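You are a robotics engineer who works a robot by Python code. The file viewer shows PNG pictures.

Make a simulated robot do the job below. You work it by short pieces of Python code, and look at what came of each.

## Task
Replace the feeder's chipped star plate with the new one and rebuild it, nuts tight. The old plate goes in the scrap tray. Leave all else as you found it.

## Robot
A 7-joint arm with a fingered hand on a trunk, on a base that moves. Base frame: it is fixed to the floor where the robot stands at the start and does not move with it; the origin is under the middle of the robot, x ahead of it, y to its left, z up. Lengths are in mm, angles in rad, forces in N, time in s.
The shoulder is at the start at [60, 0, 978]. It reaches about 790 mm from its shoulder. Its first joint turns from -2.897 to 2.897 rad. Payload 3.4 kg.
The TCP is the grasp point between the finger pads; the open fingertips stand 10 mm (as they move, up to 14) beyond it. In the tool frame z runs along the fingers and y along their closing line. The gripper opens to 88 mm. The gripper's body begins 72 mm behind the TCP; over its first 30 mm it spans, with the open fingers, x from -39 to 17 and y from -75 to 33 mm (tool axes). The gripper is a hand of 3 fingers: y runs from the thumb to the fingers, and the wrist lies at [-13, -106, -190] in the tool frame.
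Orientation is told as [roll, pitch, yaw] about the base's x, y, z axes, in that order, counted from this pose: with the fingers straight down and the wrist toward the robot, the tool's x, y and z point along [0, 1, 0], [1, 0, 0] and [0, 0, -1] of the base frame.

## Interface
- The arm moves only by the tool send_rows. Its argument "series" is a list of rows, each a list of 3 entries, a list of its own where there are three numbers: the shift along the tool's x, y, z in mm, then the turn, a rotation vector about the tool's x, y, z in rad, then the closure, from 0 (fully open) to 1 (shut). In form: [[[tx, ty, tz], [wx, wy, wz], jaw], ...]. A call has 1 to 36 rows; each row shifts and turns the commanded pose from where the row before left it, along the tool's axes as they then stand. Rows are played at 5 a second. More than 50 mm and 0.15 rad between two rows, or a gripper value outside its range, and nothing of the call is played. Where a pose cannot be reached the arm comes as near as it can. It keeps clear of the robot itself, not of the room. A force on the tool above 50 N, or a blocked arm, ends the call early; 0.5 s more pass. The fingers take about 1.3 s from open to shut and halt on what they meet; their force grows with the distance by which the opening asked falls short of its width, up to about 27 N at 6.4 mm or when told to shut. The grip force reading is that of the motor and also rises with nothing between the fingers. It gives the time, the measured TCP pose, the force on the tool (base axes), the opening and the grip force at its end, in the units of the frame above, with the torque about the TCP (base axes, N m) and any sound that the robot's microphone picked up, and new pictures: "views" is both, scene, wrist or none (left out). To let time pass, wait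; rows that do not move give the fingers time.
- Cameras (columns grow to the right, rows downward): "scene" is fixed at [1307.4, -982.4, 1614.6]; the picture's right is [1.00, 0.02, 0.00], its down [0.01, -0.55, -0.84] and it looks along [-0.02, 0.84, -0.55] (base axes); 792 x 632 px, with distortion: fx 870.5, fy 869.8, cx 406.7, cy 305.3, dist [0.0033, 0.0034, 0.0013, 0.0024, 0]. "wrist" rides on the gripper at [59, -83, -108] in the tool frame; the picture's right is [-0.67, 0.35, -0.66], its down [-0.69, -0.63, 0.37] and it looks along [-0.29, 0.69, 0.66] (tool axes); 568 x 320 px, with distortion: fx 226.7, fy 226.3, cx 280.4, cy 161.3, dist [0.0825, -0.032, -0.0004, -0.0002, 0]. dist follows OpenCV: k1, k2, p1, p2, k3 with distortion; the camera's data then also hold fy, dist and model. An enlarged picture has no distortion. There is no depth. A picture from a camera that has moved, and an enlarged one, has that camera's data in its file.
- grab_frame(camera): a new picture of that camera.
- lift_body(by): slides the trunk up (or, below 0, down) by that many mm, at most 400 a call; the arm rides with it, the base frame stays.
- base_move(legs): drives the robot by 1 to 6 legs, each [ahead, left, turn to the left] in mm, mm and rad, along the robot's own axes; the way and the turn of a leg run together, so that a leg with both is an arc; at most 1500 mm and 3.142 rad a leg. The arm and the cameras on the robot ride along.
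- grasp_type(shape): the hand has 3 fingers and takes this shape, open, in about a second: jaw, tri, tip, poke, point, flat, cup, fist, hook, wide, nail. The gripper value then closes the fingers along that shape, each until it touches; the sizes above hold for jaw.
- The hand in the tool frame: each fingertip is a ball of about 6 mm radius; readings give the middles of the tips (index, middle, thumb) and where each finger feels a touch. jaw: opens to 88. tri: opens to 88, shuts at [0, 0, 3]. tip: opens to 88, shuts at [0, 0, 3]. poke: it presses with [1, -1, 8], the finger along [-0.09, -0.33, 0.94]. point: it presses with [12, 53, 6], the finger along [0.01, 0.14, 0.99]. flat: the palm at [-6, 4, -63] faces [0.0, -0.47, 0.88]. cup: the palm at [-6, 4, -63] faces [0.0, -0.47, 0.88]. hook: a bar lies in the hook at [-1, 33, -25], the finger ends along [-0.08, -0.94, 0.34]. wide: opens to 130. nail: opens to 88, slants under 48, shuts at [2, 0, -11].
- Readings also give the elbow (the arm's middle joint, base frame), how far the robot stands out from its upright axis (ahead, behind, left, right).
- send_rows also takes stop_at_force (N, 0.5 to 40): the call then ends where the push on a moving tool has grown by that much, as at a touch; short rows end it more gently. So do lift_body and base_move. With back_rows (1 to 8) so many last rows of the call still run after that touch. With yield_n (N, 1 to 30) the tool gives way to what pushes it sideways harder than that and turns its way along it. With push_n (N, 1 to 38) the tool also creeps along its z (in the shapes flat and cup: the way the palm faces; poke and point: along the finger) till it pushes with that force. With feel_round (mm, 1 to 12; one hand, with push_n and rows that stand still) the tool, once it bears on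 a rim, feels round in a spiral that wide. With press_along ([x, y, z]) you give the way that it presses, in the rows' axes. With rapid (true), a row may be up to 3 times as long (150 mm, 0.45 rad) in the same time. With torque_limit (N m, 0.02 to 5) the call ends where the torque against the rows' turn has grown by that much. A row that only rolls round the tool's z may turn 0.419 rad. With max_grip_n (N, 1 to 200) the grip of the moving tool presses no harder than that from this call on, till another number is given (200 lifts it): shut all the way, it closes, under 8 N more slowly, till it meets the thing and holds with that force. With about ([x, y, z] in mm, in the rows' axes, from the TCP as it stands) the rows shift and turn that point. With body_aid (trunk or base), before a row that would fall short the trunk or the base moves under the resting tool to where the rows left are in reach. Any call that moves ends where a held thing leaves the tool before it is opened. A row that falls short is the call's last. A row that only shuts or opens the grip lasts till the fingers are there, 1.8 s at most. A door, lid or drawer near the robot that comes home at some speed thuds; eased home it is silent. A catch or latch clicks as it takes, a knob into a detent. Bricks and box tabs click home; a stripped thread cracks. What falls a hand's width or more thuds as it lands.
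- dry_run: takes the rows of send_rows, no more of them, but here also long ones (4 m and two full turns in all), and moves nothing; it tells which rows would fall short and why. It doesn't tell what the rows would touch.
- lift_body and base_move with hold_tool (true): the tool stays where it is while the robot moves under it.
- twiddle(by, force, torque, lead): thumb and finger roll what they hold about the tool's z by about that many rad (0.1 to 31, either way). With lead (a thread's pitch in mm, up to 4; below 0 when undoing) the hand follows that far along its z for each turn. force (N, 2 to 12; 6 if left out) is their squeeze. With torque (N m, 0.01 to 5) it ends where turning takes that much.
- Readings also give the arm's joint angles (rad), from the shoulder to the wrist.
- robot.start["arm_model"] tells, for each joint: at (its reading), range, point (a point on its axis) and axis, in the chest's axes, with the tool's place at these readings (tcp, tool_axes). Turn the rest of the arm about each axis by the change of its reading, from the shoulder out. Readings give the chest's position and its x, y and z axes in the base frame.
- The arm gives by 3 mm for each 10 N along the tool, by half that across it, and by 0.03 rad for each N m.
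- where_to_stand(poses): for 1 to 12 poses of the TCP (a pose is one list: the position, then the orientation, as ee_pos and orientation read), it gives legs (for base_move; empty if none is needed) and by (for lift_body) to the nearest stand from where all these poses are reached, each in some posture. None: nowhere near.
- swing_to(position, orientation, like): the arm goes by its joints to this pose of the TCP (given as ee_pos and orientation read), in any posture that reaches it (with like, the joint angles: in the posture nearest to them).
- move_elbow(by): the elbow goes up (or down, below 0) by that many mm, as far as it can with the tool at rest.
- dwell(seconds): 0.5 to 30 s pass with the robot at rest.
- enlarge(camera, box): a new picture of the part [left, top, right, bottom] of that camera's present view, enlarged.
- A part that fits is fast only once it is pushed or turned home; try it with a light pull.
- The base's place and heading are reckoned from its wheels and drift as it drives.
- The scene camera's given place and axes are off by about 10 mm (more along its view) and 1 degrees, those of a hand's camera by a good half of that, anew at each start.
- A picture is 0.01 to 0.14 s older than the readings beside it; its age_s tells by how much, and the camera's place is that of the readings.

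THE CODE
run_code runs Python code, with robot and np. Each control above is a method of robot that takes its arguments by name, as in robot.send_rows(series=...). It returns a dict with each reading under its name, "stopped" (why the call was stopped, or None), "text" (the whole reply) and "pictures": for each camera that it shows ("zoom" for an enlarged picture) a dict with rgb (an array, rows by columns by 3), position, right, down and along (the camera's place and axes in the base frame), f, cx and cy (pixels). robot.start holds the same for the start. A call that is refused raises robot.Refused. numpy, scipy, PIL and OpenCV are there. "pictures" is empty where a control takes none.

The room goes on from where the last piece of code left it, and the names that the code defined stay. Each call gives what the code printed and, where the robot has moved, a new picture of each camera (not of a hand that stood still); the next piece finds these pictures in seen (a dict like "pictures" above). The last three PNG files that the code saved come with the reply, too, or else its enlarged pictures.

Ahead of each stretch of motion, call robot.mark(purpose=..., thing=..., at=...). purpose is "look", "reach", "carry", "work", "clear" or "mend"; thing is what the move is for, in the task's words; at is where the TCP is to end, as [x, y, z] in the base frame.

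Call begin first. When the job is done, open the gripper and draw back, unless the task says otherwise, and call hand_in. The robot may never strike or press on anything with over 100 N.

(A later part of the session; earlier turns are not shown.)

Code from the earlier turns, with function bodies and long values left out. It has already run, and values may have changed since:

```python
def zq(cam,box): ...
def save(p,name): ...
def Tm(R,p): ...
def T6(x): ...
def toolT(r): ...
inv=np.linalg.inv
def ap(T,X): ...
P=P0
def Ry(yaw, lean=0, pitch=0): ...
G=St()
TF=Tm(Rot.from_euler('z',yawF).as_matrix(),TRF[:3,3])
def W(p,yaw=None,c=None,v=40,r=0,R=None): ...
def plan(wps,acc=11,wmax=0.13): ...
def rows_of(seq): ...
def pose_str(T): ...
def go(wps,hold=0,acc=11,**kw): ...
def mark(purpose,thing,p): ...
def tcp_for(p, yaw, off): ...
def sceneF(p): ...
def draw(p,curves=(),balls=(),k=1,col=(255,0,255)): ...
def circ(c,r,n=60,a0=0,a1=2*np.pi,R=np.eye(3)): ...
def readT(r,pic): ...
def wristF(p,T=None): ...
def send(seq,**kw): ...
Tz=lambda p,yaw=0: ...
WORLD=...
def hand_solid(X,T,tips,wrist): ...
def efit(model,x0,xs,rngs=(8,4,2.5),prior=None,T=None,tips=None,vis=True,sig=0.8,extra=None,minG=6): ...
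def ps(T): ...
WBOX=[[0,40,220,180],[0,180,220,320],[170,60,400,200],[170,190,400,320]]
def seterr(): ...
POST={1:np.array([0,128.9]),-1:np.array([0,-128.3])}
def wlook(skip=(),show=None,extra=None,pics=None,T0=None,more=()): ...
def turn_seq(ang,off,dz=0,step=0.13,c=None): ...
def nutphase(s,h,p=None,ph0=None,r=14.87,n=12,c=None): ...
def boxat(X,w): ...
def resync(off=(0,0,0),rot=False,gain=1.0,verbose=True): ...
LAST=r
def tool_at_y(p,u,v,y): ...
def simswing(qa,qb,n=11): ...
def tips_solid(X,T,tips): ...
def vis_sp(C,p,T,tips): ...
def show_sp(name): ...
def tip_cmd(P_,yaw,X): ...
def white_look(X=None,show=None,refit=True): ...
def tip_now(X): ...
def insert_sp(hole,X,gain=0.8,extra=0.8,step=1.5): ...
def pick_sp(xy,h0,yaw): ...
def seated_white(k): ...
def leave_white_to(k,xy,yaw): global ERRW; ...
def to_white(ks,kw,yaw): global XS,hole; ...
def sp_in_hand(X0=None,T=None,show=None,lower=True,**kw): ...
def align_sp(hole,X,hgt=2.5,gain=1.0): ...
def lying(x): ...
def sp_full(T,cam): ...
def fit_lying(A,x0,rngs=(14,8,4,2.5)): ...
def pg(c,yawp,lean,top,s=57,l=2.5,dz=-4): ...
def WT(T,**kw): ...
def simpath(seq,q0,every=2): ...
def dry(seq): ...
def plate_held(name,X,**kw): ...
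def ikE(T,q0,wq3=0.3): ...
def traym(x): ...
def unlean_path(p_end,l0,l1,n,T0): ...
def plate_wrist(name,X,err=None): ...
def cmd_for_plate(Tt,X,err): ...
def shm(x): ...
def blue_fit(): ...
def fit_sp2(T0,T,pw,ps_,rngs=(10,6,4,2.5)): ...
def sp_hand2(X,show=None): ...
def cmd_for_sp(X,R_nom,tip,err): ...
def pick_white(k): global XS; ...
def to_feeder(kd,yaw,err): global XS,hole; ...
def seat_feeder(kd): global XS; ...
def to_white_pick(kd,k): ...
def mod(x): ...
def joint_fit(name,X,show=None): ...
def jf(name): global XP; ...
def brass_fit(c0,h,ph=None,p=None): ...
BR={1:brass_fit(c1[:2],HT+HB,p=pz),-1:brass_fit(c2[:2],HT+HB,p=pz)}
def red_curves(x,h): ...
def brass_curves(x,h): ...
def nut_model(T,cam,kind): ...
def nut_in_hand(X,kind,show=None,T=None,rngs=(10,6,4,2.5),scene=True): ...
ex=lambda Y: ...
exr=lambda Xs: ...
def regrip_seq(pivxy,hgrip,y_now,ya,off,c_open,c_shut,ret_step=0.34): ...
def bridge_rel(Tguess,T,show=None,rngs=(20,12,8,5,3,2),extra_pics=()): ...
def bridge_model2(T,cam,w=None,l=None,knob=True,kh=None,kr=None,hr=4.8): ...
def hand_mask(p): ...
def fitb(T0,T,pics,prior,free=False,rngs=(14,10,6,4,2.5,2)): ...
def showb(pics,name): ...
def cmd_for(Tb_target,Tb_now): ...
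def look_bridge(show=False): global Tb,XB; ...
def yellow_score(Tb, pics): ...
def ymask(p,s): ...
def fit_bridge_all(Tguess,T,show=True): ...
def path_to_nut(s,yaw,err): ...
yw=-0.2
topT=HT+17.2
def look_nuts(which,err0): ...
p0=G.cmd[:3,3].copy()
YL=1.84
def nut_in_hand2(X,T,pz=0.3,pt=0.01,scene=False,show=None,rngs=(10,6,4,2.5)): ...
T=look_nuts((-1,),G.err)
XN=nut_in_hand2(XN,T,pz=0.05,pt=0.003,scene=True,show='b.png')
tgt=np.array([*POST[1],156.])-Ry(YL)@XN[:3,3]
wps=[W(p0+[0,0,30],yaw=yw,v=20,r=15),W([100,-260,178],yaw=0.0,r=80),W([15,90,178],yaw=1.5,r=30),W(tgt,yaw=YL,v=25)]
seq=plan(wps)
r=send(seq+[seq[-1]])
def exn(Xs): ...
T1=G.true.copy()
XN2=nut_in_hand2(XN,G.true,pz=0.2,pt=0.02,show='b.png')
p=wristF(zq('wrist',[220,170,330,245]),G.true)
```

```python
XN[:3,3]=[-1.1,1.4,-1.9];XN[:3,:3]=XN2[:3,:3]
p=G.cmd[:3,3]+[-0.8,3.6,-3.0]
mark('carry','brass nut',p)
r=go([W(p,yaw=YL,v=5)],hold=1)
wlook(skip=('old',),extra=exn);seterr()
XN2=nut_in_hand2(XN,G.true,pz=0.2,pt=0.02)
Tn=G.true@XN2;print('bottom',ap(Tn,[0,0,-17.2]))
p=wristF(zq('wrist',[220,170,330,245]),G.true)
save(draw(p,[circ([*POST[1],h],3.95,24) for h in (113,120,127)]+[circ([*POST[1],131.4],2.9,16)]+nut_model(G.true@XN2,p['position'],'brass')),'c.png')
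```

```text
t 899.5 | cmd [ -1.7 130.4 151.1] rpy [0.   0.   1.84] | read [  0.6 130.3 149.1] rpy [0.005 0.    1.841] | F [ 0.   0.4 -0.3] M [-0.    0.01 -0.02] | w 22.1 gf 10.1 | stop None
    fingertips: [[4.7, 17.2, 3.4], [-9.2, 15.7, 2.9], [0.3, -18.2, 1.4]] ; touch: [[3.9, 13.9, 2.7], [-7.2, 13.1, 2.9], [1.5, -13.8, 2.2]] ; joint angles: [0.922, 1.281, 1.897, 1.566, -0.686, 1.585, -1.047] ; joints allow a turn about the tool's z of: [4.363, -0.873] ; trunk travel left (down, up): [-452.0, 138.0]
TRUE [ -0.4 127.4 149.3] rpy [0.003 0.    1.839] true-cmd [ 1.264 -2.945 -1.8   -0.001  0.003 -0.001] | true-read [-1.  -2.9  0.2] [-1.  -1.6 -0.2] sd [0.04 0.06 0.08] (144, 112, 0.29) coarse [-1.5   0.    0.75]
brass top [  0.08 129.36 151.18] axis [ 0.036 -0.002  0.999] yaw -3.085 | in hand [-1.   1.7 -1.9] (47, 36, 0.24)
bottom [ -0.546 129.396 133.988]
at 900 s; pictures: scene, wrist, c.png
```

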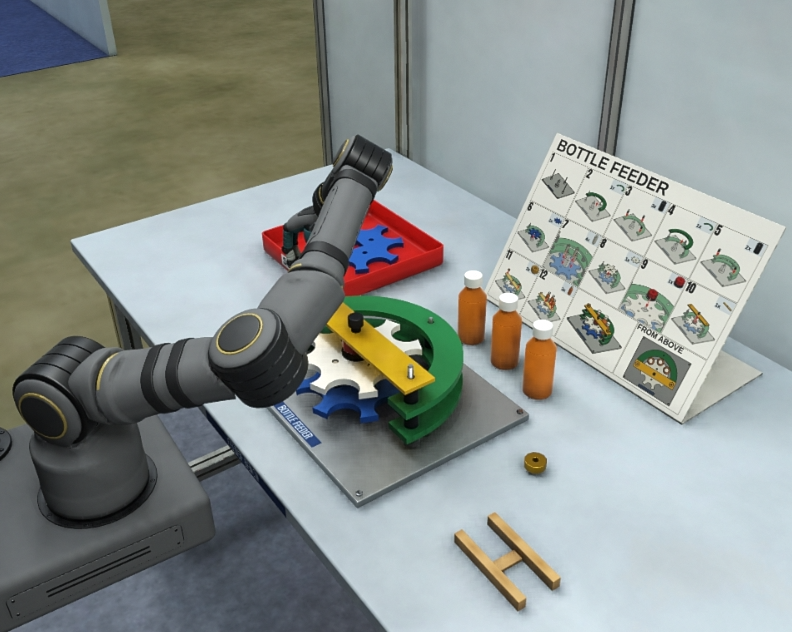

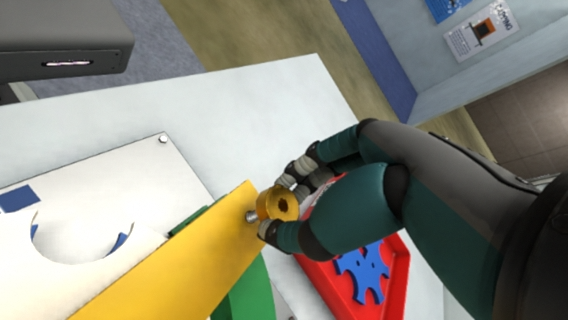

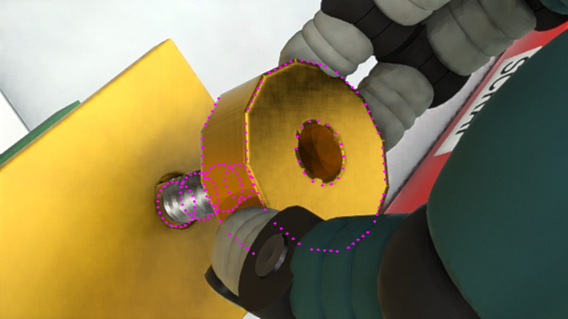

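```python
p0=G.cmd[:3,3].copy();seq=[]
for d in [1,2.5,4,6,8,10,12,13.5,15,16,17,18,19]:
    T_=G.cmd.copy();T_[:3,3]=p0+[0.2*min(1,d/2.5),-0.3*min(1,d/2.5),-d];seq.append((T_,G.c))
mark('carry','brass nut',seq[-3][0][:3,3])
r=send(seq,stop_at_force=3)
wlook(skip=('old',),extra=exn);seterr()
XN2=nut_in_hand2(XN,G.true,pz=0.5,pt=0.02,show='b.png')
Tn=G.true@XN2;print('bottom',ap(Tn,[0,0,-17.2]))
```

```text
t 902.9 | cmd [ -1.5 130.1 133.5] rpy [0.   0.   1.84] | read [  0.1 131.2 133.5] rpy [0.003 0.    1.84 ] | F [-0.3 -0.3 -0.3] M [-0.02 -0.01 -0.02] | w 21.8 gf 10.3 | stop stopped in row 13: the force on the tool changed by as much as was asked; the commanded pose now lies on the row's line, as far along as the tool got
    fingertips: [[5.4, 16.9, 3.0], [-10.5, 16.3, 2.9], [-0.7, -17.5, 2.2]] ; touch: [[5.1, 12.7, 2.9], [-7.4, 11.7, 2.7], [-0.3, -13.1, 1.5]] ; joint angles: [0.939, 1.302, 1.873, 1.604, -0.7, 1.552, -1.058] ; joints allow a turn about the tool's z of: [4.538, -1.047] ; trunk travel left (down, up): [-453.0, 137.0] ; stopped in row 13: the force on the tool changed by as much as was asked; the commanded pose now lies on the row's line, as far along as the tool got
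TRUE [ -0.7 127.1 136.1] rpy [0.    0.004 1.839] true-cmd [ 0.814 -2.977  2.536 -0.004 -0.001 -0.001] | true-read [-0.7 -4.1  2.5] [ 0.  -1.3  1.9] sd [0.05 0.09 0.18] (109, 88, 0.18) coarse [-0.75  0.    0.75]
brass top [ -0.36 127.89 138.65] axis [0.074 0.011 0.997] yaw -3.030 | in hand [-0.5  0.7 -2.6] (50, 43, 0.35)
bottom [ -1.635 127.7   121.499]
at 903 s; pictures: scene, wrist, b.png
```

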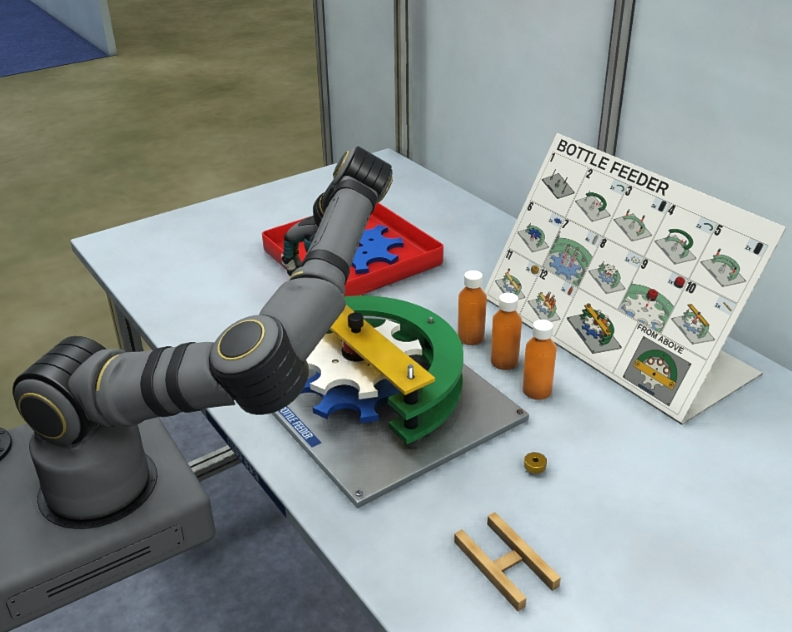

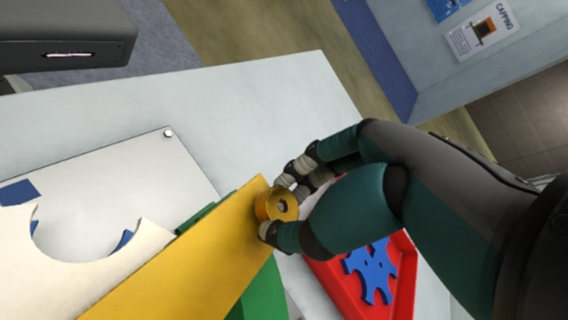

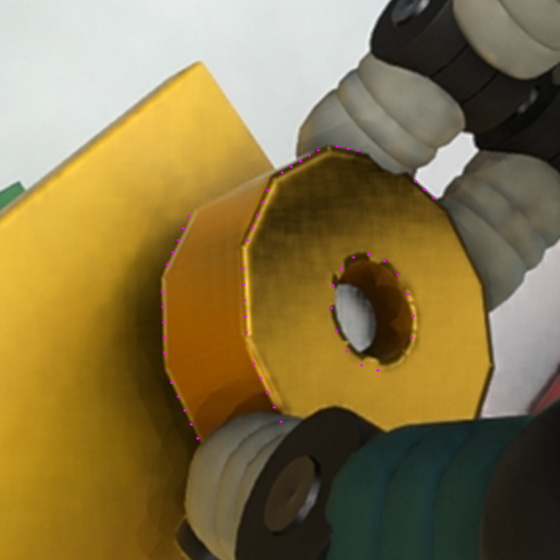

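```python
for ez in (0,-1.5):
    G.err=np.array([1.0,-2.2,ez]);wlook(skip=('old',),extra=exn,show='a.png')
print(ap(inv(G.true),[*POST[1],130]))
A_,B_=readT(LAST,zq('wrist',WBOX[0]));print(ps(A_),ps(B_))
offb=np.array([-1.0,1.4,3.])
s2=turn_seq(-1.3-YL,offb,dz=-2.4,step=0.2);dry(s2);simpath(s2,LAST['joint angles'],2)
```

```text
TRUE [ -0.3 127.6 132.4] rpy [0.002 0.001 1.841] true-cmd [ 1.171 -2.47  -1.116 -0.002  0.002  0.001] | true-read [-0.4 -3.6 -1.1] [ 0.4 -0.8 -1.8] sd [0.03 0.06 0.08] (115, 98, 0.3) coarse [-0.75 -0.75 -0.75]
TRUE [ -0.3 127.6 132.5] rpy [0.002 0.002 1.84 ] true-cmd [ 1.199 -2.519 -1.03  -0.002  0.002  0.   ] | true-read [-0.4 -3.7 -1. ] [ 0.4 -0.8 -1.7] sd [0.03 0.06 0.08] (114, 95, 0.27) coarse [-0.75 -0.75  0.75]
[-0.621  1.211  2.515]
[  0.1 131.2 133.5] rpy [-3.142 -0.003 -2.872] [ -0.7 128.4 134.2] rpy [-3.14  -0.003 -2.872]
every row is in reach
fingertips at the last pose, as now bent (base frame): [[1137.0, 87.0, 957.0], [1127.0, 75.0, 957.0], [1105.0, 103.0, 958.0]]
0 [ -2. 130. 133.] [ 0.98  1.29  1.88  1.65 -0.71  1.49 -0.98] dq 0.08 e 0.0 [-217. -141.  229.]
2 [ -2. 131. 133.] [ 1.16  1.21  1.9   1.85 -0.75  1.23 -0.63] dq 0.18 e 0.0 [-256. -158.  249.]
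4 [ -3. 131. 133.] [ 1.32  1.05  1.92  2.02 -0.82  1.   -0.24] dq 0.21 e 0.0 [-296. -155.  285.]
6 [ -3. 132. 133.] [ 1.48  0.82  1.99  2.14 -0.87  0.82  0.22] dq 0.24 e 0.0 [-333. -125.  334.]
8 [ -2. 132. 132.] [ 1.64  0.57  2.13  2.2  -0.92  0.76  0.72] dq 0.25 e 0.0 [-357.  -74.  375.]
10 [ -2. 133. 132.] [ 1.73  0.37  2.25  2.17 -0.94  0.87  1.17] dq 0.22 e 0.0 [-361.  -24.  396.]
12 [ -1. 133. 132.] [ 1.73  0.18  2.29  2.07 -0.85  1.03  1.51] dq 0.15 e 0.0 [-351.   26.  407.]
14 [ -1. 133. 131.] [ 1.76 -0.05  2.27  1.92 -0.65  1.2   1.72] dq 0.12 e 0.0 [-338.   83.  405.]
16 [ -0. 133. 131.] [ 1.81 -0.22  2.26  1.78 -0.48  1.34  1.85] dq 0.06 e 0.0 [-324.  122.  395.]
at 903 s; pictures: scene, wrist, a.png
```

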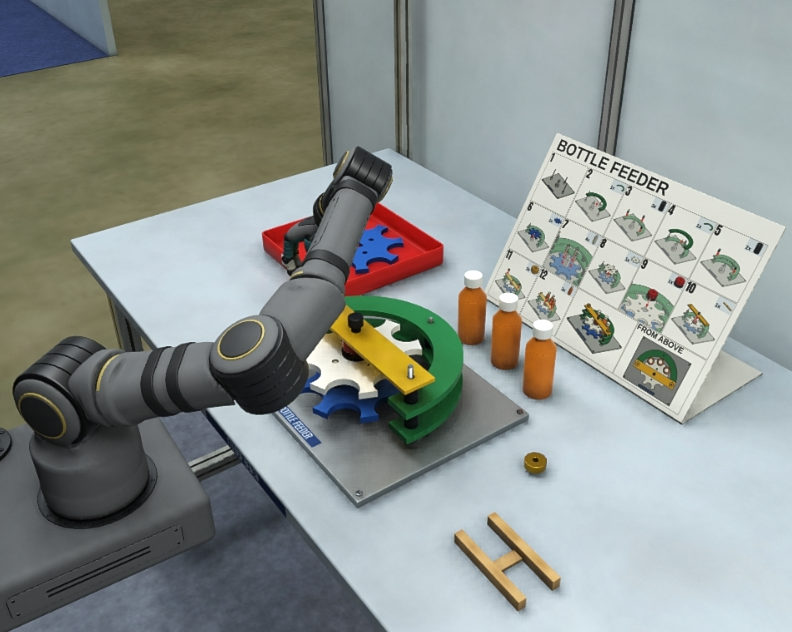

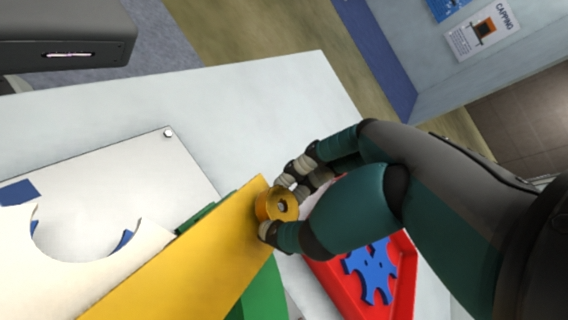

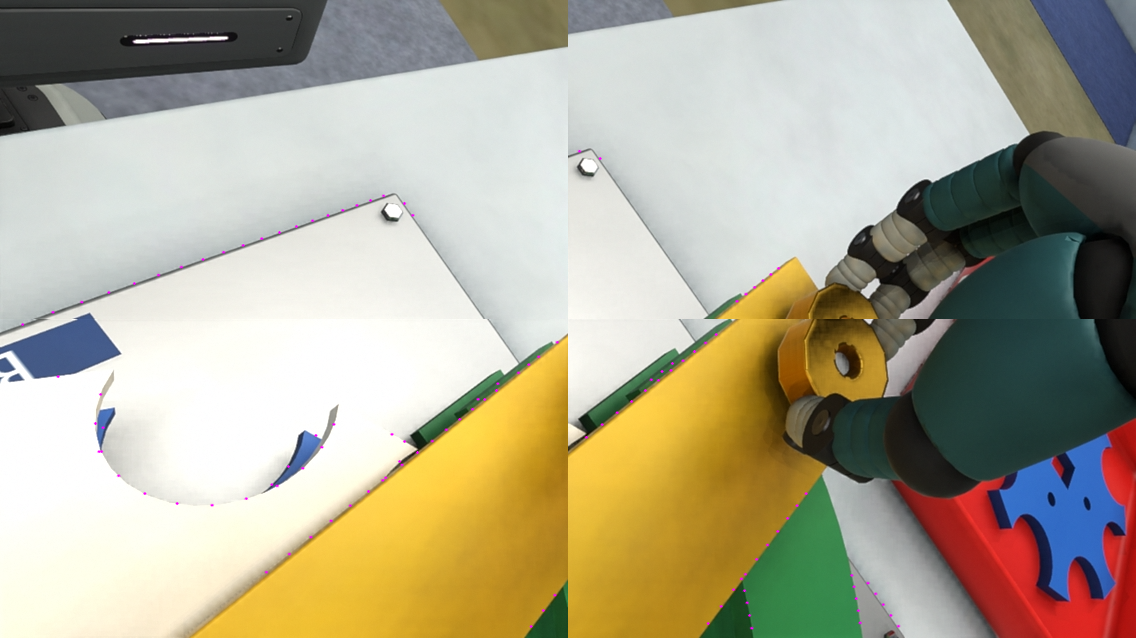

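```python
seterr()
def nut_turn(pxy,h0,dz,ya,yb,off,errf,step=0.22,c=None,blend=3):
    """turn from the present pose (yaw ya) to yb about the true axis pxy; errf(yaw) is true-cmd"""
    n=int(np.ceil(abs(yb-ya)/step))+1;w=np.ones(n);w[0]=w[-1]=.5;seq=[]
    d0=G.cmd[:3,3]-(tcp_for([*pxy,h0],ya,off)-errf(ya))
    for i,f in enumerate(np.cumsum(w)/w.sum()):
        y=ya+(yb-ya)*f;g=max(0,1-(i+1)/blend)
        seq.append((Tm(Ry(y),tcp_for([*pxy,h0+dz*f],y,off)-errf(y)+d0*g),G.c if c is None else c))
    return seq
EL={1.84:G.err.copy(),-1.3:G.err+[-0.6,2.7,1.2]}
def mkerr(E):
    ys=sorted(E);V=np.array([E[y] for y in ys]);return lambda y:np.array([np.interp(y,ys,V[:,k]) for k in range(3)])
offb=np.array([-0.8,1.3,3.])
s2=nut_turn(POST[1],G.true[2,3]-3-0.5,-0.9,1.84,-1.3,offb,mkerr(EL),step=0.2)
print([pose_str(s2[i][0]) for i in (0,1,2,-1)])
mark('work','brass nut',s2[-1][0][:3,3])
r=send(s2,torque_limit=0.15)
G.err=EL[-1.3].copy();wlook(skip=('old',),extra=exn);seterr()
print(ap(inv(G.true),[*POST[1],130]))
XN2=nut_in_hand2(XN,G.true,pz=1,pt=0.01,scene=True,show='b.png')
print(nutphase(1,134.0))
```

```text
['[ -1.6 130.  133.3] rpy [0.    0.    1.742]', '[ -1.9 129.9 133. ] rpy [0.    0.    1.546]', '[ -2.2 129.9 132.7] rpy [0.    0.    1.349]', '[ -0.2 130.2 130.9] rpy [ 0.   0.  -1.3]']
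t 906.8 | cmd [ -0.2 130.2 130.9] rpy [ 0.   0.  -1.3] | read [  0.7 130.1 130.4] rpy [ 0.    -0.008 -1.303] | F [-4.  -0.2  5.2] M [-0.01 -0.02  0.07] | w 21.9 gf 9.5 | stop None
    fingertips: [[3.8, 15.8, 2.9], [-8.5, 16.2, 3.7], [-0.2, -17.2, 2.6]] ; touch: [[3.6, 12.6, 2.7], [-7.2, 11.4, 2.6], [0.3, -14.3, 2.1]] ; joint angles: [1.691, -0.272, 2.094, 1.789, -0.428, 1.307, 1.798] ; joints allow a turn about the tool's z of: [1.396, -4.189] ; trunk travel left (down, up): [-453.0, 137.0]
TRUE [  0.8 130.  130.3] rpy [-0.002 -0.01  -1.298] true-cmd [ 1.006 -0.146 -0.634 -0.01  -0.001  0.002] | true-read [ 0.1 -0.1 -0.1] [-0.5 -0.2 -0.4] sd [0.03 0.03 0.07] (507, 488, 0.22) coarse [ 0.   -0.75 -1.5 ]
[-1.106  0.87   0.326]
brass top [  0.15 129.09 133.9 ] axis [-0.028 -0.004  1.   ] yaw 0.036 | in hand [-0.9  0.8 -3.6] (90, 76, 0.42)
(array([133.773,   0.054,   0.082,  -0.043]), (36, 32, 0.16))
at 907 s; pictures: scene, wrist, b.png
```

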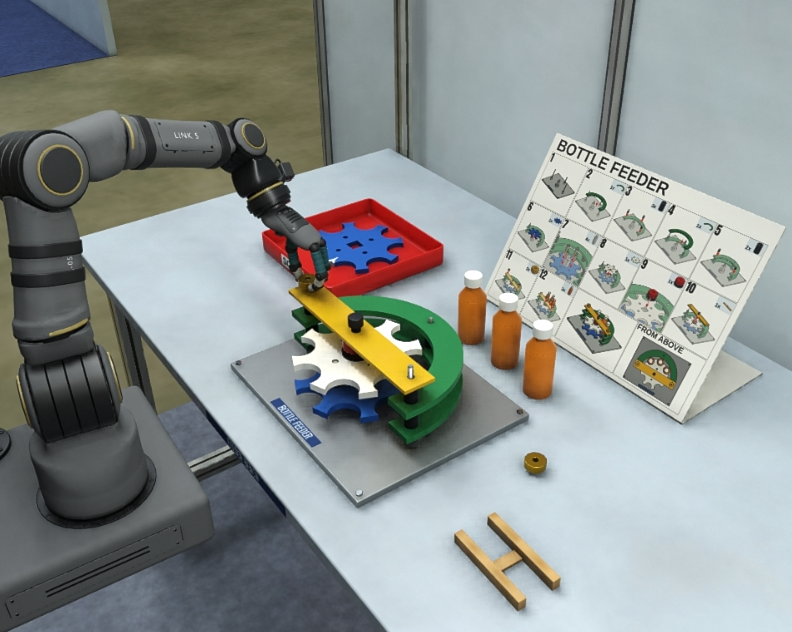

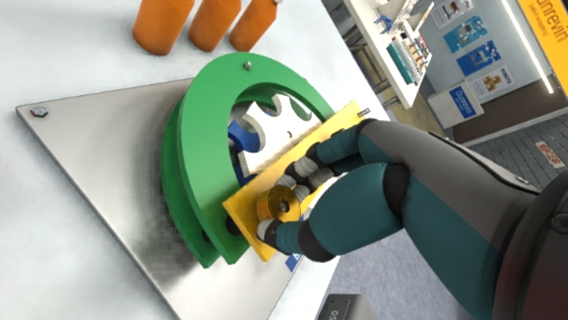

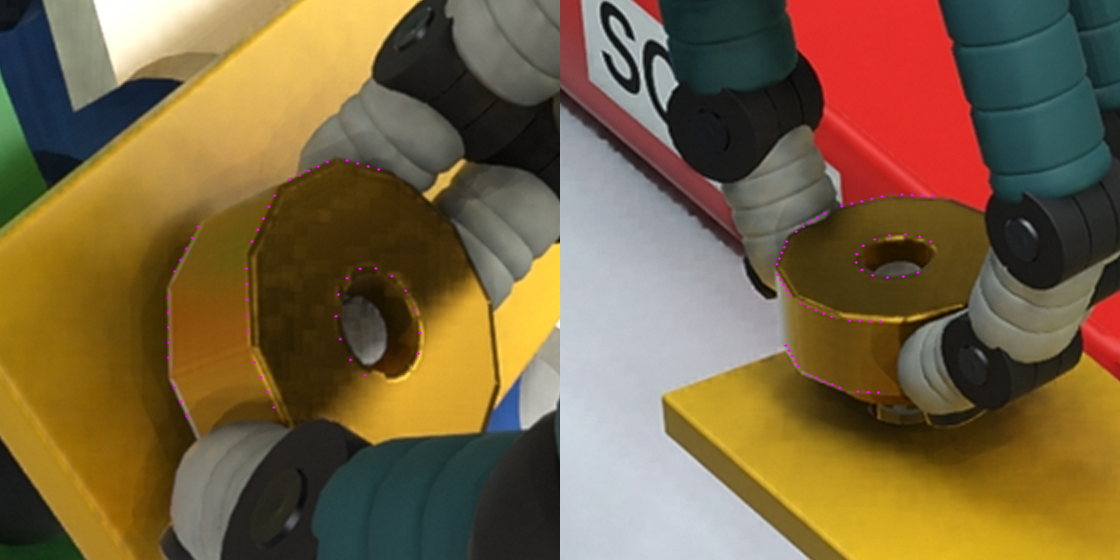

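```python
KC=np.array([.15,.15,.3])
def Ffeed(): return TF[:3,:3].T@np.array(LAST.get('mean force',LAST['ft_force']))
def nut_stroke(pxy,hgrip,dz,y_now,ya,yb,off,errf,c_open=0.54,c_shut=0.8,ret_step=0.34,step=0.26):
    keep=(G.cmd.copy(),G.c)
    seq=[(G.cmd.copy(),c_open)];G.c=c_open
    seq+=nut_turn(pxy,hgrip,0,y_now,ya,off,errf,step=ret_step,blend=4)
    seq.append((seq[-1][0].copy(),c_shut));G.cmd=seq[-1][0].copy();G.c=c_shut
    if yb is not None: seq+=nut_turn(pxy,hgrip,dz,ya,yb,off,errf,step=step)
    G.cmd,G.c=keep;return seq
def exnut(s,top): return lambda Xs:(np.hypot(Xs[...,0]-POST[s][0],Xs[...,1]-POST[s][1])<16.5)&(Xs[...,2]<top+1)&(Xs[...,2]>112)
EL={1.84:np.array([1.2,-2.5,-1.2]),-1.3:np.array([1.6,-0.1,-2.0])}
top=133.8;ynow=-1.3
offb=np.array([-1.2,1.0,3.])
def free_stroke(s,E,ya,yb,tl=0.15):
    global top,ynow
    dz=-(ya-yb)/(2*np.pi)*1.25
    seq=nut_stroke(POST[s],top-5.3,dz,ynow,ya,yb,offb,mkerr(E))
    assert len(seq)<=36
    t=robot.dry_run(series=rows_of(seq))['text'];assert t.startswith('every row is in reach'),t
    mark('work','brass nut',seq[-1][0][:3,3])
    r=send(seq,torque_limit=tl,max_grip_n=10)
    ynow=yb;top+=dz
    A_,B_=readT(LAST,zq('wrist',WBOX[0]))
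    G.err=np.zeros(3);wlook(skip=('old',),extra=exnut(s,top))
    e=G.true[:3,3]-Ffeed()*KC-G.cmd[:3,3]
    f=nutphase(s,top);print('unloaded err',e.round(2),'model',mkerr(E)(yb).round(2),'| nut in tool',ap(inv(G.true),[*POST[s],top]).round(1),'| top expected %.2f'%top,f,'elbow',ap(inv(TF),r['elbow']).round())
    return r,e,f
r,e,f=free_stroke(1,EL,1.9,-2.03)
```

```text
t 915.5 | cmd [ -0.1 129.4 132.7] rpy [ 0.    0.   -2.03] | read [  0.8 130.4 130.6] rpy [-0.001 -0.006 -2.03 ] | F [-3.2  0.1 -0.2] M [-0.01 -0.01  0.  ] | w 23.4 gf 10.0 | stop None
    fingertips: [[4.3, 16.8, 3.0], [-10.1, 15.2, 3.2], [-0.2, -17.2, 2.6]] ; touch: [[5.2, 14.3, 2.8], [-7.2, 13.3, 2.9], [-0.3, -13.9, 1.9]] ; joint angles: [1.967, -0.637, 2.087, 1.435, -0.007, 1.723, 2.098] ; joints allow a turn about the tool's z of: [0.524, -4.887] ; trunk travel left (down, up): [-453.0, 137.0]
TRUE [  1.8 130.1 130.8] rpy [-0.001 -0.005 -2.028] true-cmd [ 1.854  0.703 -1.91  -0.004  0.003  0.002] | true-read [ 0.9 -0.3  0.2] [ 0.6 -0.5 -0.4] sd [0.04 0.03 0.06] (454, 422, 0.39) coarse [ 0.75  0.   -1.5 ]
unloaded err [ 2.33  0.69 -1.85] model [ 1.6 -0.1 -2. ] | nut in tool [-1.1  1.8 -2.2] | top expected 133.02 (array([132.752,   0.096,   0.017,  -0.009]), (9, 6, 0.48)) elbow [-272.  195.  347.]
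at 915 s; pictures: scene, wrist, 1440_zoom.png, 1441_zoom.png, 1442_zoom.png
```

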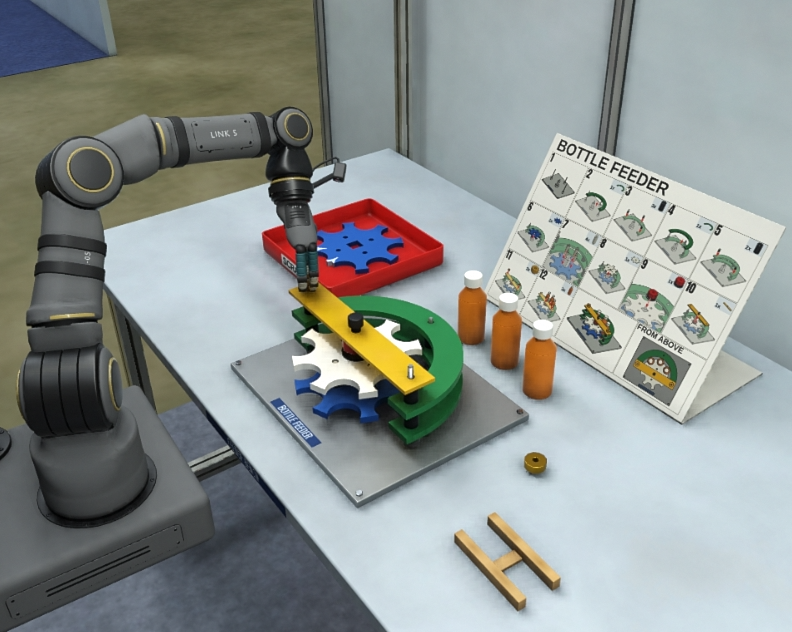

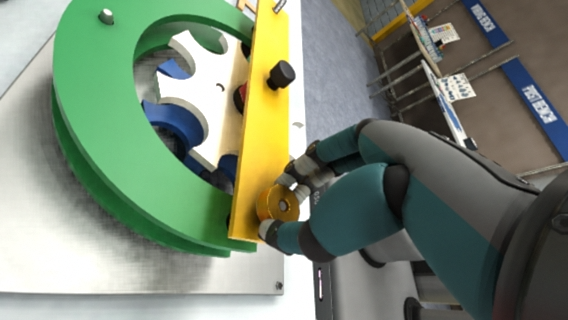

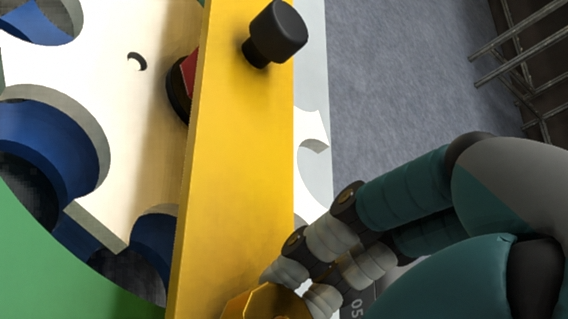

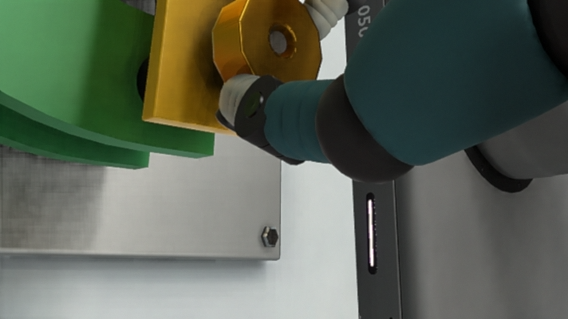

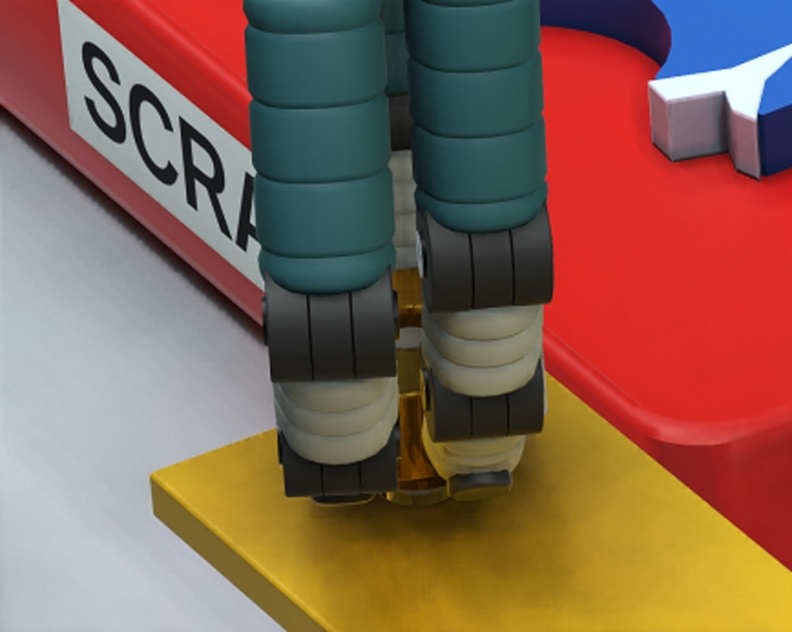

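```python
def nut_hw(s,top,show=None):
    T=G.true;tips=LAST['fingertips'];p=wristF(zq('wrist',[200,160,350,245]),T);best=None
    def vs(c):
        o=np.array(p['position']);d=o-c;d/=np.linalg.norm(d,axis=1)[:,None];Xs=c[:,None]+d[:,None]*np.arange(1.5,230,2.)[None,:,None]
        return ~(tips_solid(Xs,T,tips)|(hand_solid(Xs,T,tips,True)&(ap(inv(T),Xs)[...,2]<-30))).any(1)
    for ph in np.arange(0,np.pi/6-1e-6,np.pi/24):
        T1=Tz([*POST[s],top])@T6([0,0,0,0,0,ph]);cs=nut_model(T1,p['position'],'brass');base=[]
        for c in cs:
            idx=np.where(vs(c))[0]
            for run in np.split(idx,np.where(np.diff(idx)>1)[0]+1):
                if len(run)>=3: base.append(ap(inv(T1),c[run]))
        mod=lambda x:[(p,[ap(T1@T6([x[0],x[1],x[2],0,0,x[3]]),c) for c in base])]
        try: x,sd,q=efit(mod,np.zeros(4),[1,1,1,.02],rngs=(8,5,3,2.5),vis=False,prior=lambda x:[x[0]/.05,x[1]/.05],minG=3)
        except Exception: continue
        if best is None or q[1]>best[1][1]: best=((round(top+x[2],2),round((ph+x[3])%(np.pi/6),3),x[:2].round(2)),q)
    return best
print(nut_hw(1,top))
EL[-2.03]=np.array([2.3,0.7,-1.85])
for k in range(4):
    r,e,f=free_stroke(1,EL,1.9,-2.03)
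    hw=nut_hw(1,top);print('wrist',hw)
    d=e-EL[-2.03]
    if r['stopped'] or np.linalg.norm(Ffeed())>9 or abs(hw[0][0]-top)>0.9 or np.abs(d).max()>3: break
    G.cmd[:3,3]+=0.7*d
```

```text
((np.float64(133.81), np.float64(0.42), array([-0., -0.])), (36, 30, 0.3))
t 924.6 | cmd [ -0.8 128.6 131.8] rpy [ 0.    0.   -2.03] | read [  0.5 131.1 130.3] rpy [-0.004 -0.003 -2.027] | F [-1.8  0.6  2.2] M [-0.03  0.05  0.03] | w 21.8 gf 9.7 | stop None
    fingertips: [[4.3, 16.8, 3.0], [-8.7, 16.1, 3.3], [-0.2, -17.2, 2.6]] ; touch: [[4.1, 13.6, 2.8], [-7.2, 12.0, 3.2], [0.7, -13.5, 1.8]] ; joint angles: [1.965, -0.635, 2.084, 1.438, -0.003, 1.719, 2.093] ; joints allow a turn about the tool's z of: [0.524, -4.887] ; trunk travel left (down, up): [-453.0, 137.0]
TRUE [  1.2 129.6 129.5] rpy [-0.004 -0.004 -2.025] true-cmd [ 1.991  1.032 -2.249 -0.002  0.005  0.005] | true-read [ 0.8 -1.5 -0.8] [-0.3 -1.3 -1. ] sd [0.04 0.03 0.07] (433, 403, 0.32) coarse [ 0.75  0.   -1.5 ]
unloaded err [ 2.26  0.94 -2.91] model [ 2.3   0.7  -1.85] | nut in tool [-0.8  1.2 -2.7] | top expected 132.24 (array([132.279,   0.229,   0.018,  -0.013]), (10, 8, 0.41)) elbow [-272.  195.  347.]
wrist ((np.float64(132.41), np.float64(0.059), array([ 0.01, -0.02])), (37, 27, 0.8))
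t 934.0 | cmd [ -0.8 128.6 131. ] rpy [ 0.    0.   -2.03] | read [  0.1 131.1 130. ] rpy [ 0.001 -0.003 -2.031] | F [-1.2  3.5  1.9] M [-0.01 -0.01  0.05] | w 22.2 gf 10.4 | stop None
    fingertips: [[5.1, 15.6, 4.5], [-8.7, 16.1, 3.3], [0.3, -18.3, 2.4]] ; touch: [[3.2, 13.3, 4.3], [-7.0, 12.3, 3.4], [1.1, -15.2, 2.0]] ; joint angles: [1.951, -0.648, 2.059, 1.442, 0.009, 1.719, 2.087] ; joints allow a turn about the tool's z of: [0.524, -4.887] ; trunk travel left (down, up): [-453.0, 137.0]
TRUE [  1.  129.6 129.6] rpy [ 0.001 -0.005 -2.031] true-cmd [ 1.741  1.034 -1.412 -0.005  0.002 -0.001] | true-read [ 0.9 -1.5 -0.5] [-0.2 -1.3 -0.6] sd [0.04 0.03 0.06] (458, 421, 0.34) coarse [ 0.75  0.   -0.75]
unloaded err [ 1.93  0.5  -1.98] model [ 2.3   0.7  -1.85] | nut in tool [-0.5  1.1 -1.9] | top expected 131.45 (array([131.67 ,   0.244,   0.052,  -0.03 ]), (14, 11, 0.2)) elbow [-272.  199.  348.]
wrist ((np.float64(132.26), np.float64(0.454), array([-0.02,  0.04])), (42, 32, 0.46))
t 942.5 | cmd [ -0.8 128.6 130.2] rpy [ 0.    0.   -2.03] | read [  0.9 130.6 128. ] rpy [ 0.     0.    -2.029] | F [-2.1  2.1 -0.4] M [0.02 0.03 0.02] | w 20.9 gf 9.5 | stop None
    fingertips: [[5.1, 15.7, 2.8], [-10.0, 15.2, 2.5], [-1.6, -19.0, 1.9]] ; touch: [[4.0, 13.2, 3.5], [-7.7, 11.8, 2.9], [-1.4, -15.3, 2.1]] ; joint angles: [1.941, -0.66, 2.035, 1.445, 0.026, 1.712, 2.072] ; joints allow a turn about the tool's z of: [0.524, -4.887] ; trunk travel left (down, up): [-453.0, 137.0]
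TRUE [  1.3 129.  128.2] rpy [-0.001 -0.002 -2.028] true-cmd [ 2.114  0.404 -1.989 -0.002  0.002  0.002] | true-read [ 0.5 -1.7  0.2] [-1.2 -0.7 -1.2] sd [0.04 0.03 0.06] (440, 410, 0.34) coarse [ 0.   0.  -1.5]
unloaded err [ 2.43  0.1  -1.87] model [ 2.3   0.7  -1.85] | nut in tool [-1.2  0.7 -2.4] | top expected 130.67 (array([130.473,   0.222,   0.224,  -0.122]), (14, 10, 0.4)) elbow [-271.  200.  345.]
wrist ((np.float64(130.4), np.float64(0.225), array([ 0.01, -0.01])), (40, 30, 0.47))
t 951.6 | cmd [ -0.8 128.6 129.4] rpy [ 0.    0.   -2.03] | read [  0.8 130.2 127.1] rpy [ 0.003 -0.008 -2.026] | F [-1.9  4.9 -0.4] M [ 0.01 -0.02  0.04] | w 23.5 gf 9.9 | stop None
    fingertips: [[4.1, 17.3, 3.1], [-9.1, 16.8, 3.3], [-1.1, -17.7, 2.2]] ; touch: [[3.3, 14.8, 3.1], [-7.4, 12.1, 3.5], [-0.7, -14.7, 1.4]] ; joint angles: [1.927, -0.677, 2.011, 1.445, 0.038, 1.712, 2.059] ; joints allow a turn about the tool's z of: [0.524, -4.887] ; trunk travel left (down, up): [-453.0, 137.0]
TRUE [  1.3 129.7 127.1] rpy [ 0.004 -0.01  -2.023] true-cmd [ 2.102  1.148 -2.355 -0.011  0.001  0.007] | true-read [ 0.5 -0.5 -0.1] [-0.2 -1.1 -0.9] sd [0.04 0.03 0.07] (416, 405, 0.3) coarse [ 0.75  0.   -1.5 ]
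unloaded err [ 2.39  0.41 -2.24] model [ 2.3   0.7  -1.85] | nut in tool [-0.8  1.3 -2.8] | top expected 129.89 (array([129.623,   0.253,  -0.075,   0.034]), (17, 13, 0.28)) elbow [-273.  202.  341.]
wrist ((np.float64(130.07), np.float64(0.099), array([-0.01,  0.03])), (38, 30, 0.63))
at 952 s; pictures: scene, wrist, 1478_zoom.png, 1479_zoom.png, 1480_zoom.png
```

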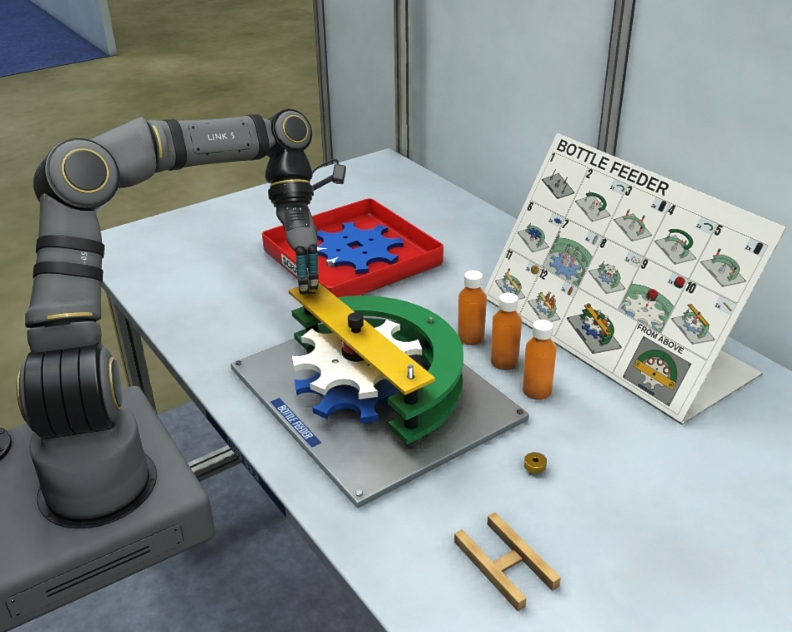

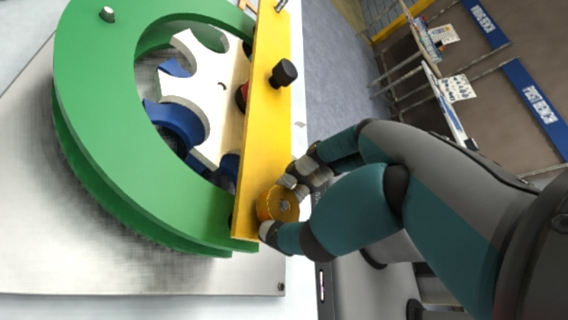

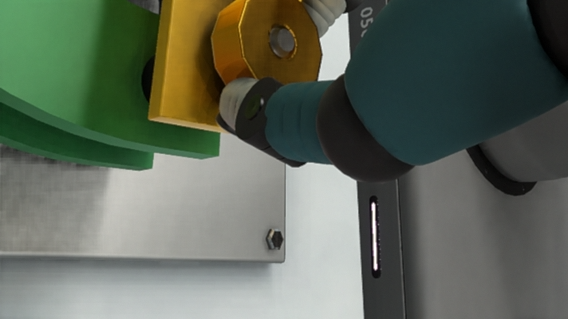

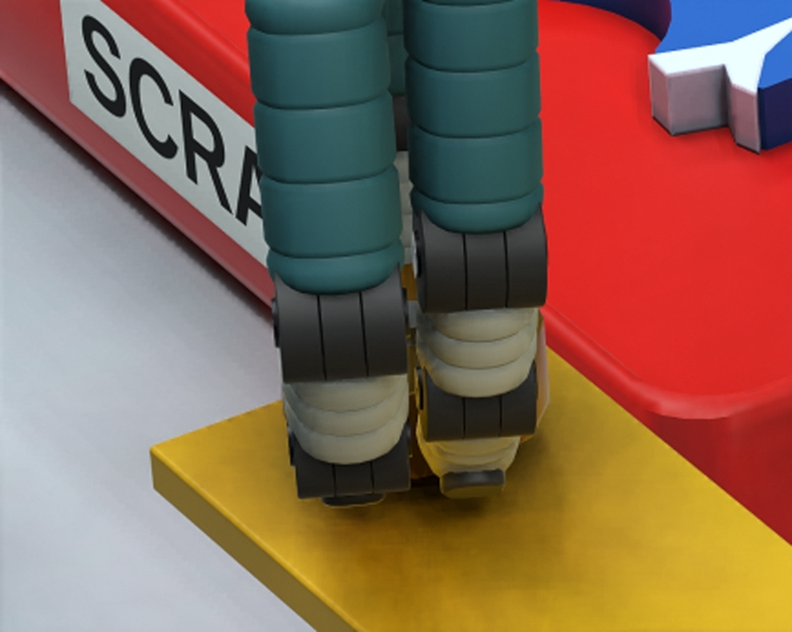

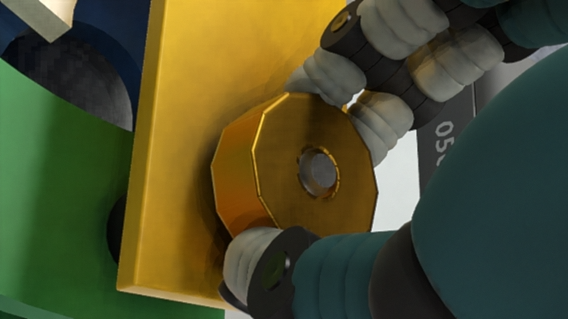

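```python
ya=1.408-0.05
offt=np.array([-3.0,1.0,3.])
seq=nut_stroke(POST[1],top-5.5,0,ynow,ya,None,offt,mkerr(EL),c_open=0.52,c_shut=0.82)
t=robot.dry_run(series=rows_of(seq))['text'];assert t.startswith('every row is in reach'),t
mark('work','brass nut',seq[-1][0][:3,3])
r=send(seq,max_grip_n=200)
assert not r['stopped'] and np.linalg.norm(Ffeed())<12
s2=nut_turn(POST[1],top-5.5,-0.55,ya,-2.0,offt,mkerr(EL),step=0.1)
print(len(s2))
mark('work','brass nut',s2[-1][0][:3,3])
r=send(s2,torque_limit=0.18)
print(nutphase(1,129.5))
```

```text
t 957.0 | cmd [ -4.4 130.7 128.7] rpy [0.    0.    1.358] | read [ -5.  130.6 128.1] rpy [0.001 0.001 1.361] | F [-2.8 -0.6  1.1] M [-0.    0.05  0.01] | w 22.6 gf 27.5 | stop None
    fingertips: [[5.0, 16.5, 2.2], [-8.5, 17.9, 3.3], [0.0, -16.1, 1.1]] ; touch: [[3.0, 14.9, 2.7], [-8.8, 15.0, 3.2], [-0.4, -11.7, 1.4]] ; joint angles: [1.126, 1.323, 1.943, 1.862, -0.867, 1.295, -0.576] ; joints allow a turn about the tool's z of: [4.014, -1.571] ; trunk travel left (down, up): [-452.0, 138.0]
35
t 963.0 | cmd [  0.5 131.6 128.9] rpy [ 0.     0.    -1.027] | read [  4.3 134.8 127.8] rpy [ 0.004 -0.002 -1.055] | F [2.5 2.4 0. ] M [-0.02 -0.02  0.18] | w 21.1 gf 23.7 | stop stopped in row 26: the torque grew by the amount asked; the commanded pose is now the measured one
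    fingertips: [[5.8, 14.1, 1.6], [-8.0, 19.1, 3.3], [-2.7, -15.8, 1.6]] ; touch: [[2.4, 11.9, 1.9], [-7.7, 15.9, 2.3], [-2.6, -12.5, 2.1]] ; joint angles: [1.459, -0.183, 1.904, 1.897, -0.518, 1.157, 1.674] ; joints allow a turn about the tool's z of: [1.571, -4.014] ; trunk travel left (down, up): [-452.0, 138.0] ; stopped in row 26: the torque grew by the amount asked; the commanded pose is now the measured one
(array([129.493,   0.231,   0.084,  -0.039]), (43, 34, 0.25))
at 963 s; pictures: scene, wrist, 1485_zoom.png
```

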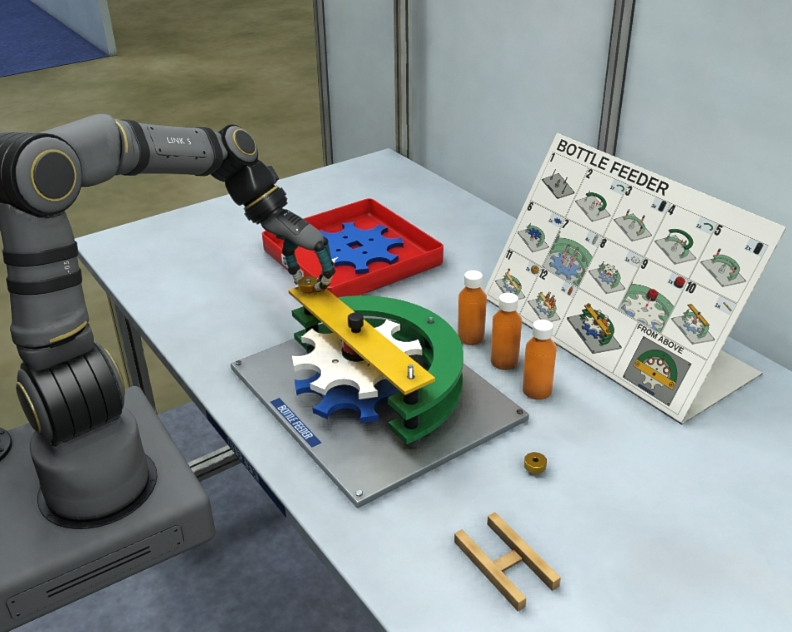

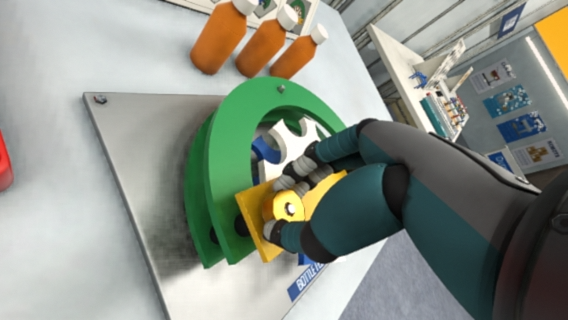

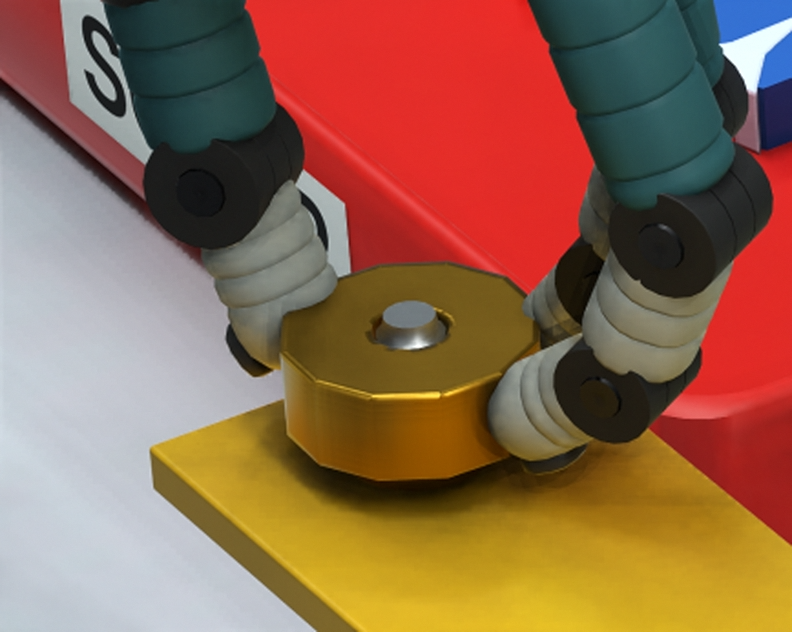

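```python
top=129.48
G.cmd=inv(TF)@toolT(LAST);resync(gain=1.0,rot=True)
G.err=np.zeros(3);wlook(skip=('old',),extra=exnut(1,top));off2=ap(inv(G.true),[*POST[1],124.]);print(off2)
for l in G.log[25:42]: print(pose_str(l[0]),l[4])
```

```text
resync [-0.3 -0.5  0.3] rot [0. 0. 0.]
TRUE [  4.  133.9 127. ] rpy [ 0.004 -0.006 -1.054] true-cmd [-0.078 -0.405 -1.158 -0.004 -0.002  0.001] | true-read [-0.4 -0.9 -0.9] [-0.5 -0.7 -1.4] sd [0.04 0.05 0.07] (345, 334, 0.17) coarse [-0.75  0.   -0.75]
[-5.952  2.389  2.97 ]
[ -2.3 134.1 128.5] rpy [0.  0.  0.2] None
[ -0.9 134.7 125.8] rpy [0.  0.  0.2] None
[ -0.9 134.7 125.8] rpy [0.  0.  0.2] None
[ -1.5 134.4 125.8] rpy [0.   0.   0.55] None
[ -2.2 134.7 125.8] rpy [0.  0.  0.9] None
[ -4.7 133.5 126.3] rpy [0.  0.  2.2] None
[ -4.7 133.5 126.3] rpy [0.  0.  2.2] None
[ -0.5 132.7 145.8] rpy [0. 0. 1.] None
[ -0.5 132.7 145.8] rpy [0. 0. 1.] None
[  1.4 133.5 125.3] rpy [0. 0. 1.] None
[  0.6 132.3 127.1] rpy [0. 0. 1.] None
[  0.6 132.3 127.1] rpy [0. 0. 1.] None
[ -0.4 132.8 141.7] rpy [ 0.   0.  -1.3] None
[ -0.4 132.8 141.7] rpy [ 0.   0.  -1.3] None
[ -0.4 132.8 128.7] rpy [ 0.   0.  -1.3] None
[ -0.4 132.8 128.7] rpy [ 0.   0.  -1.3] None
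[ -3.6 131.4 130.8] rpy [0.    0.    1.842] None
at 963 s; pictures: 1489_zoom.png, 1490_zoom.png, 1491_zoom.png
```

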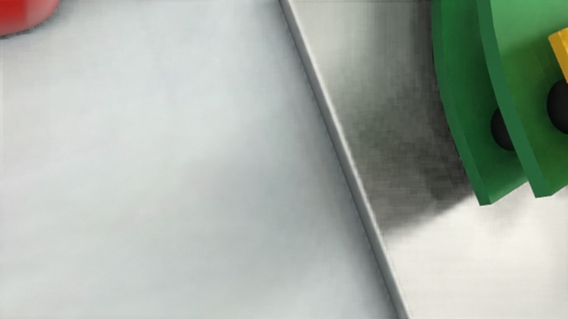

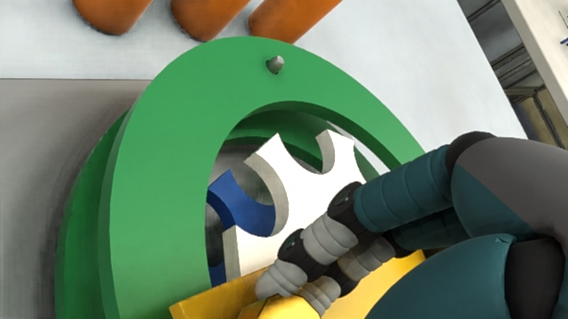

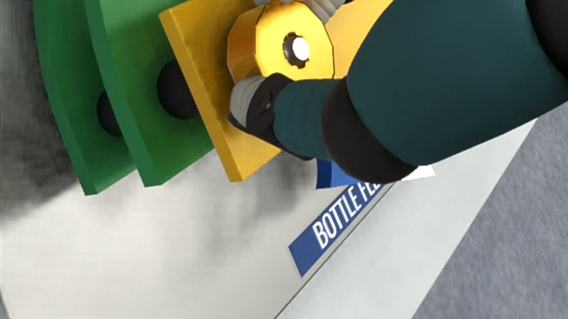

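```python
s2=turn_seq(-0.5,off2,dz=-0.05,step=0.025,c=0.9)
mark('work','brass nut',s2[-1][0][:3,3])
r=send(s2,torque_limit=0.19)
print(nutphase(1,129.5))
G.cmd=inv(TF)@toolT(LAST);resync(gain=1.0,rot=True)
```

```text
t 965.4 | cmd [  4.8 133.6 128.1] rpy [ 0.004 -0.002 -1.218] | read [ 10.5 127.7 126.6] rpy [ 0.01  -0.005 -1.169] | F [ 8.5 -7.  -1.2] M [-0.03 -0.02  0.12] | w 8.9 gf 26.9 | stop stopped in row 7: the held thing left the tool; the commanded pose is now the measured one
    fingertips: [[2.8, 6.3, 1.8], [-8.6, 10.9, 2.1], [10.1, 7.6, -5.9]] ; touch: [[3.2, 6.7, -1.3], [-10.1, 7.0, 2.3], -] ; joint angles: [1.541, -0.284, 1.918, 1.841, -0.414, 1.185, 1.674] ; joints allow a turn about the tool's z of: [1.396, -4.014] ; trunk travel left (down, up): [-452.0, 138.0] ; stopped in row 7: the held thing left the tool; the commanded pose is now the measured one
(array([129.472,   0.125,   0.077,  -0.035]), (48, 37, 0.29))
resync [-1.1  1.   1.2] rot [0. 0. 0.]
at 965 s; pictures: scene, wrist, 1493_zoom.png, 1494_zoom.png
```

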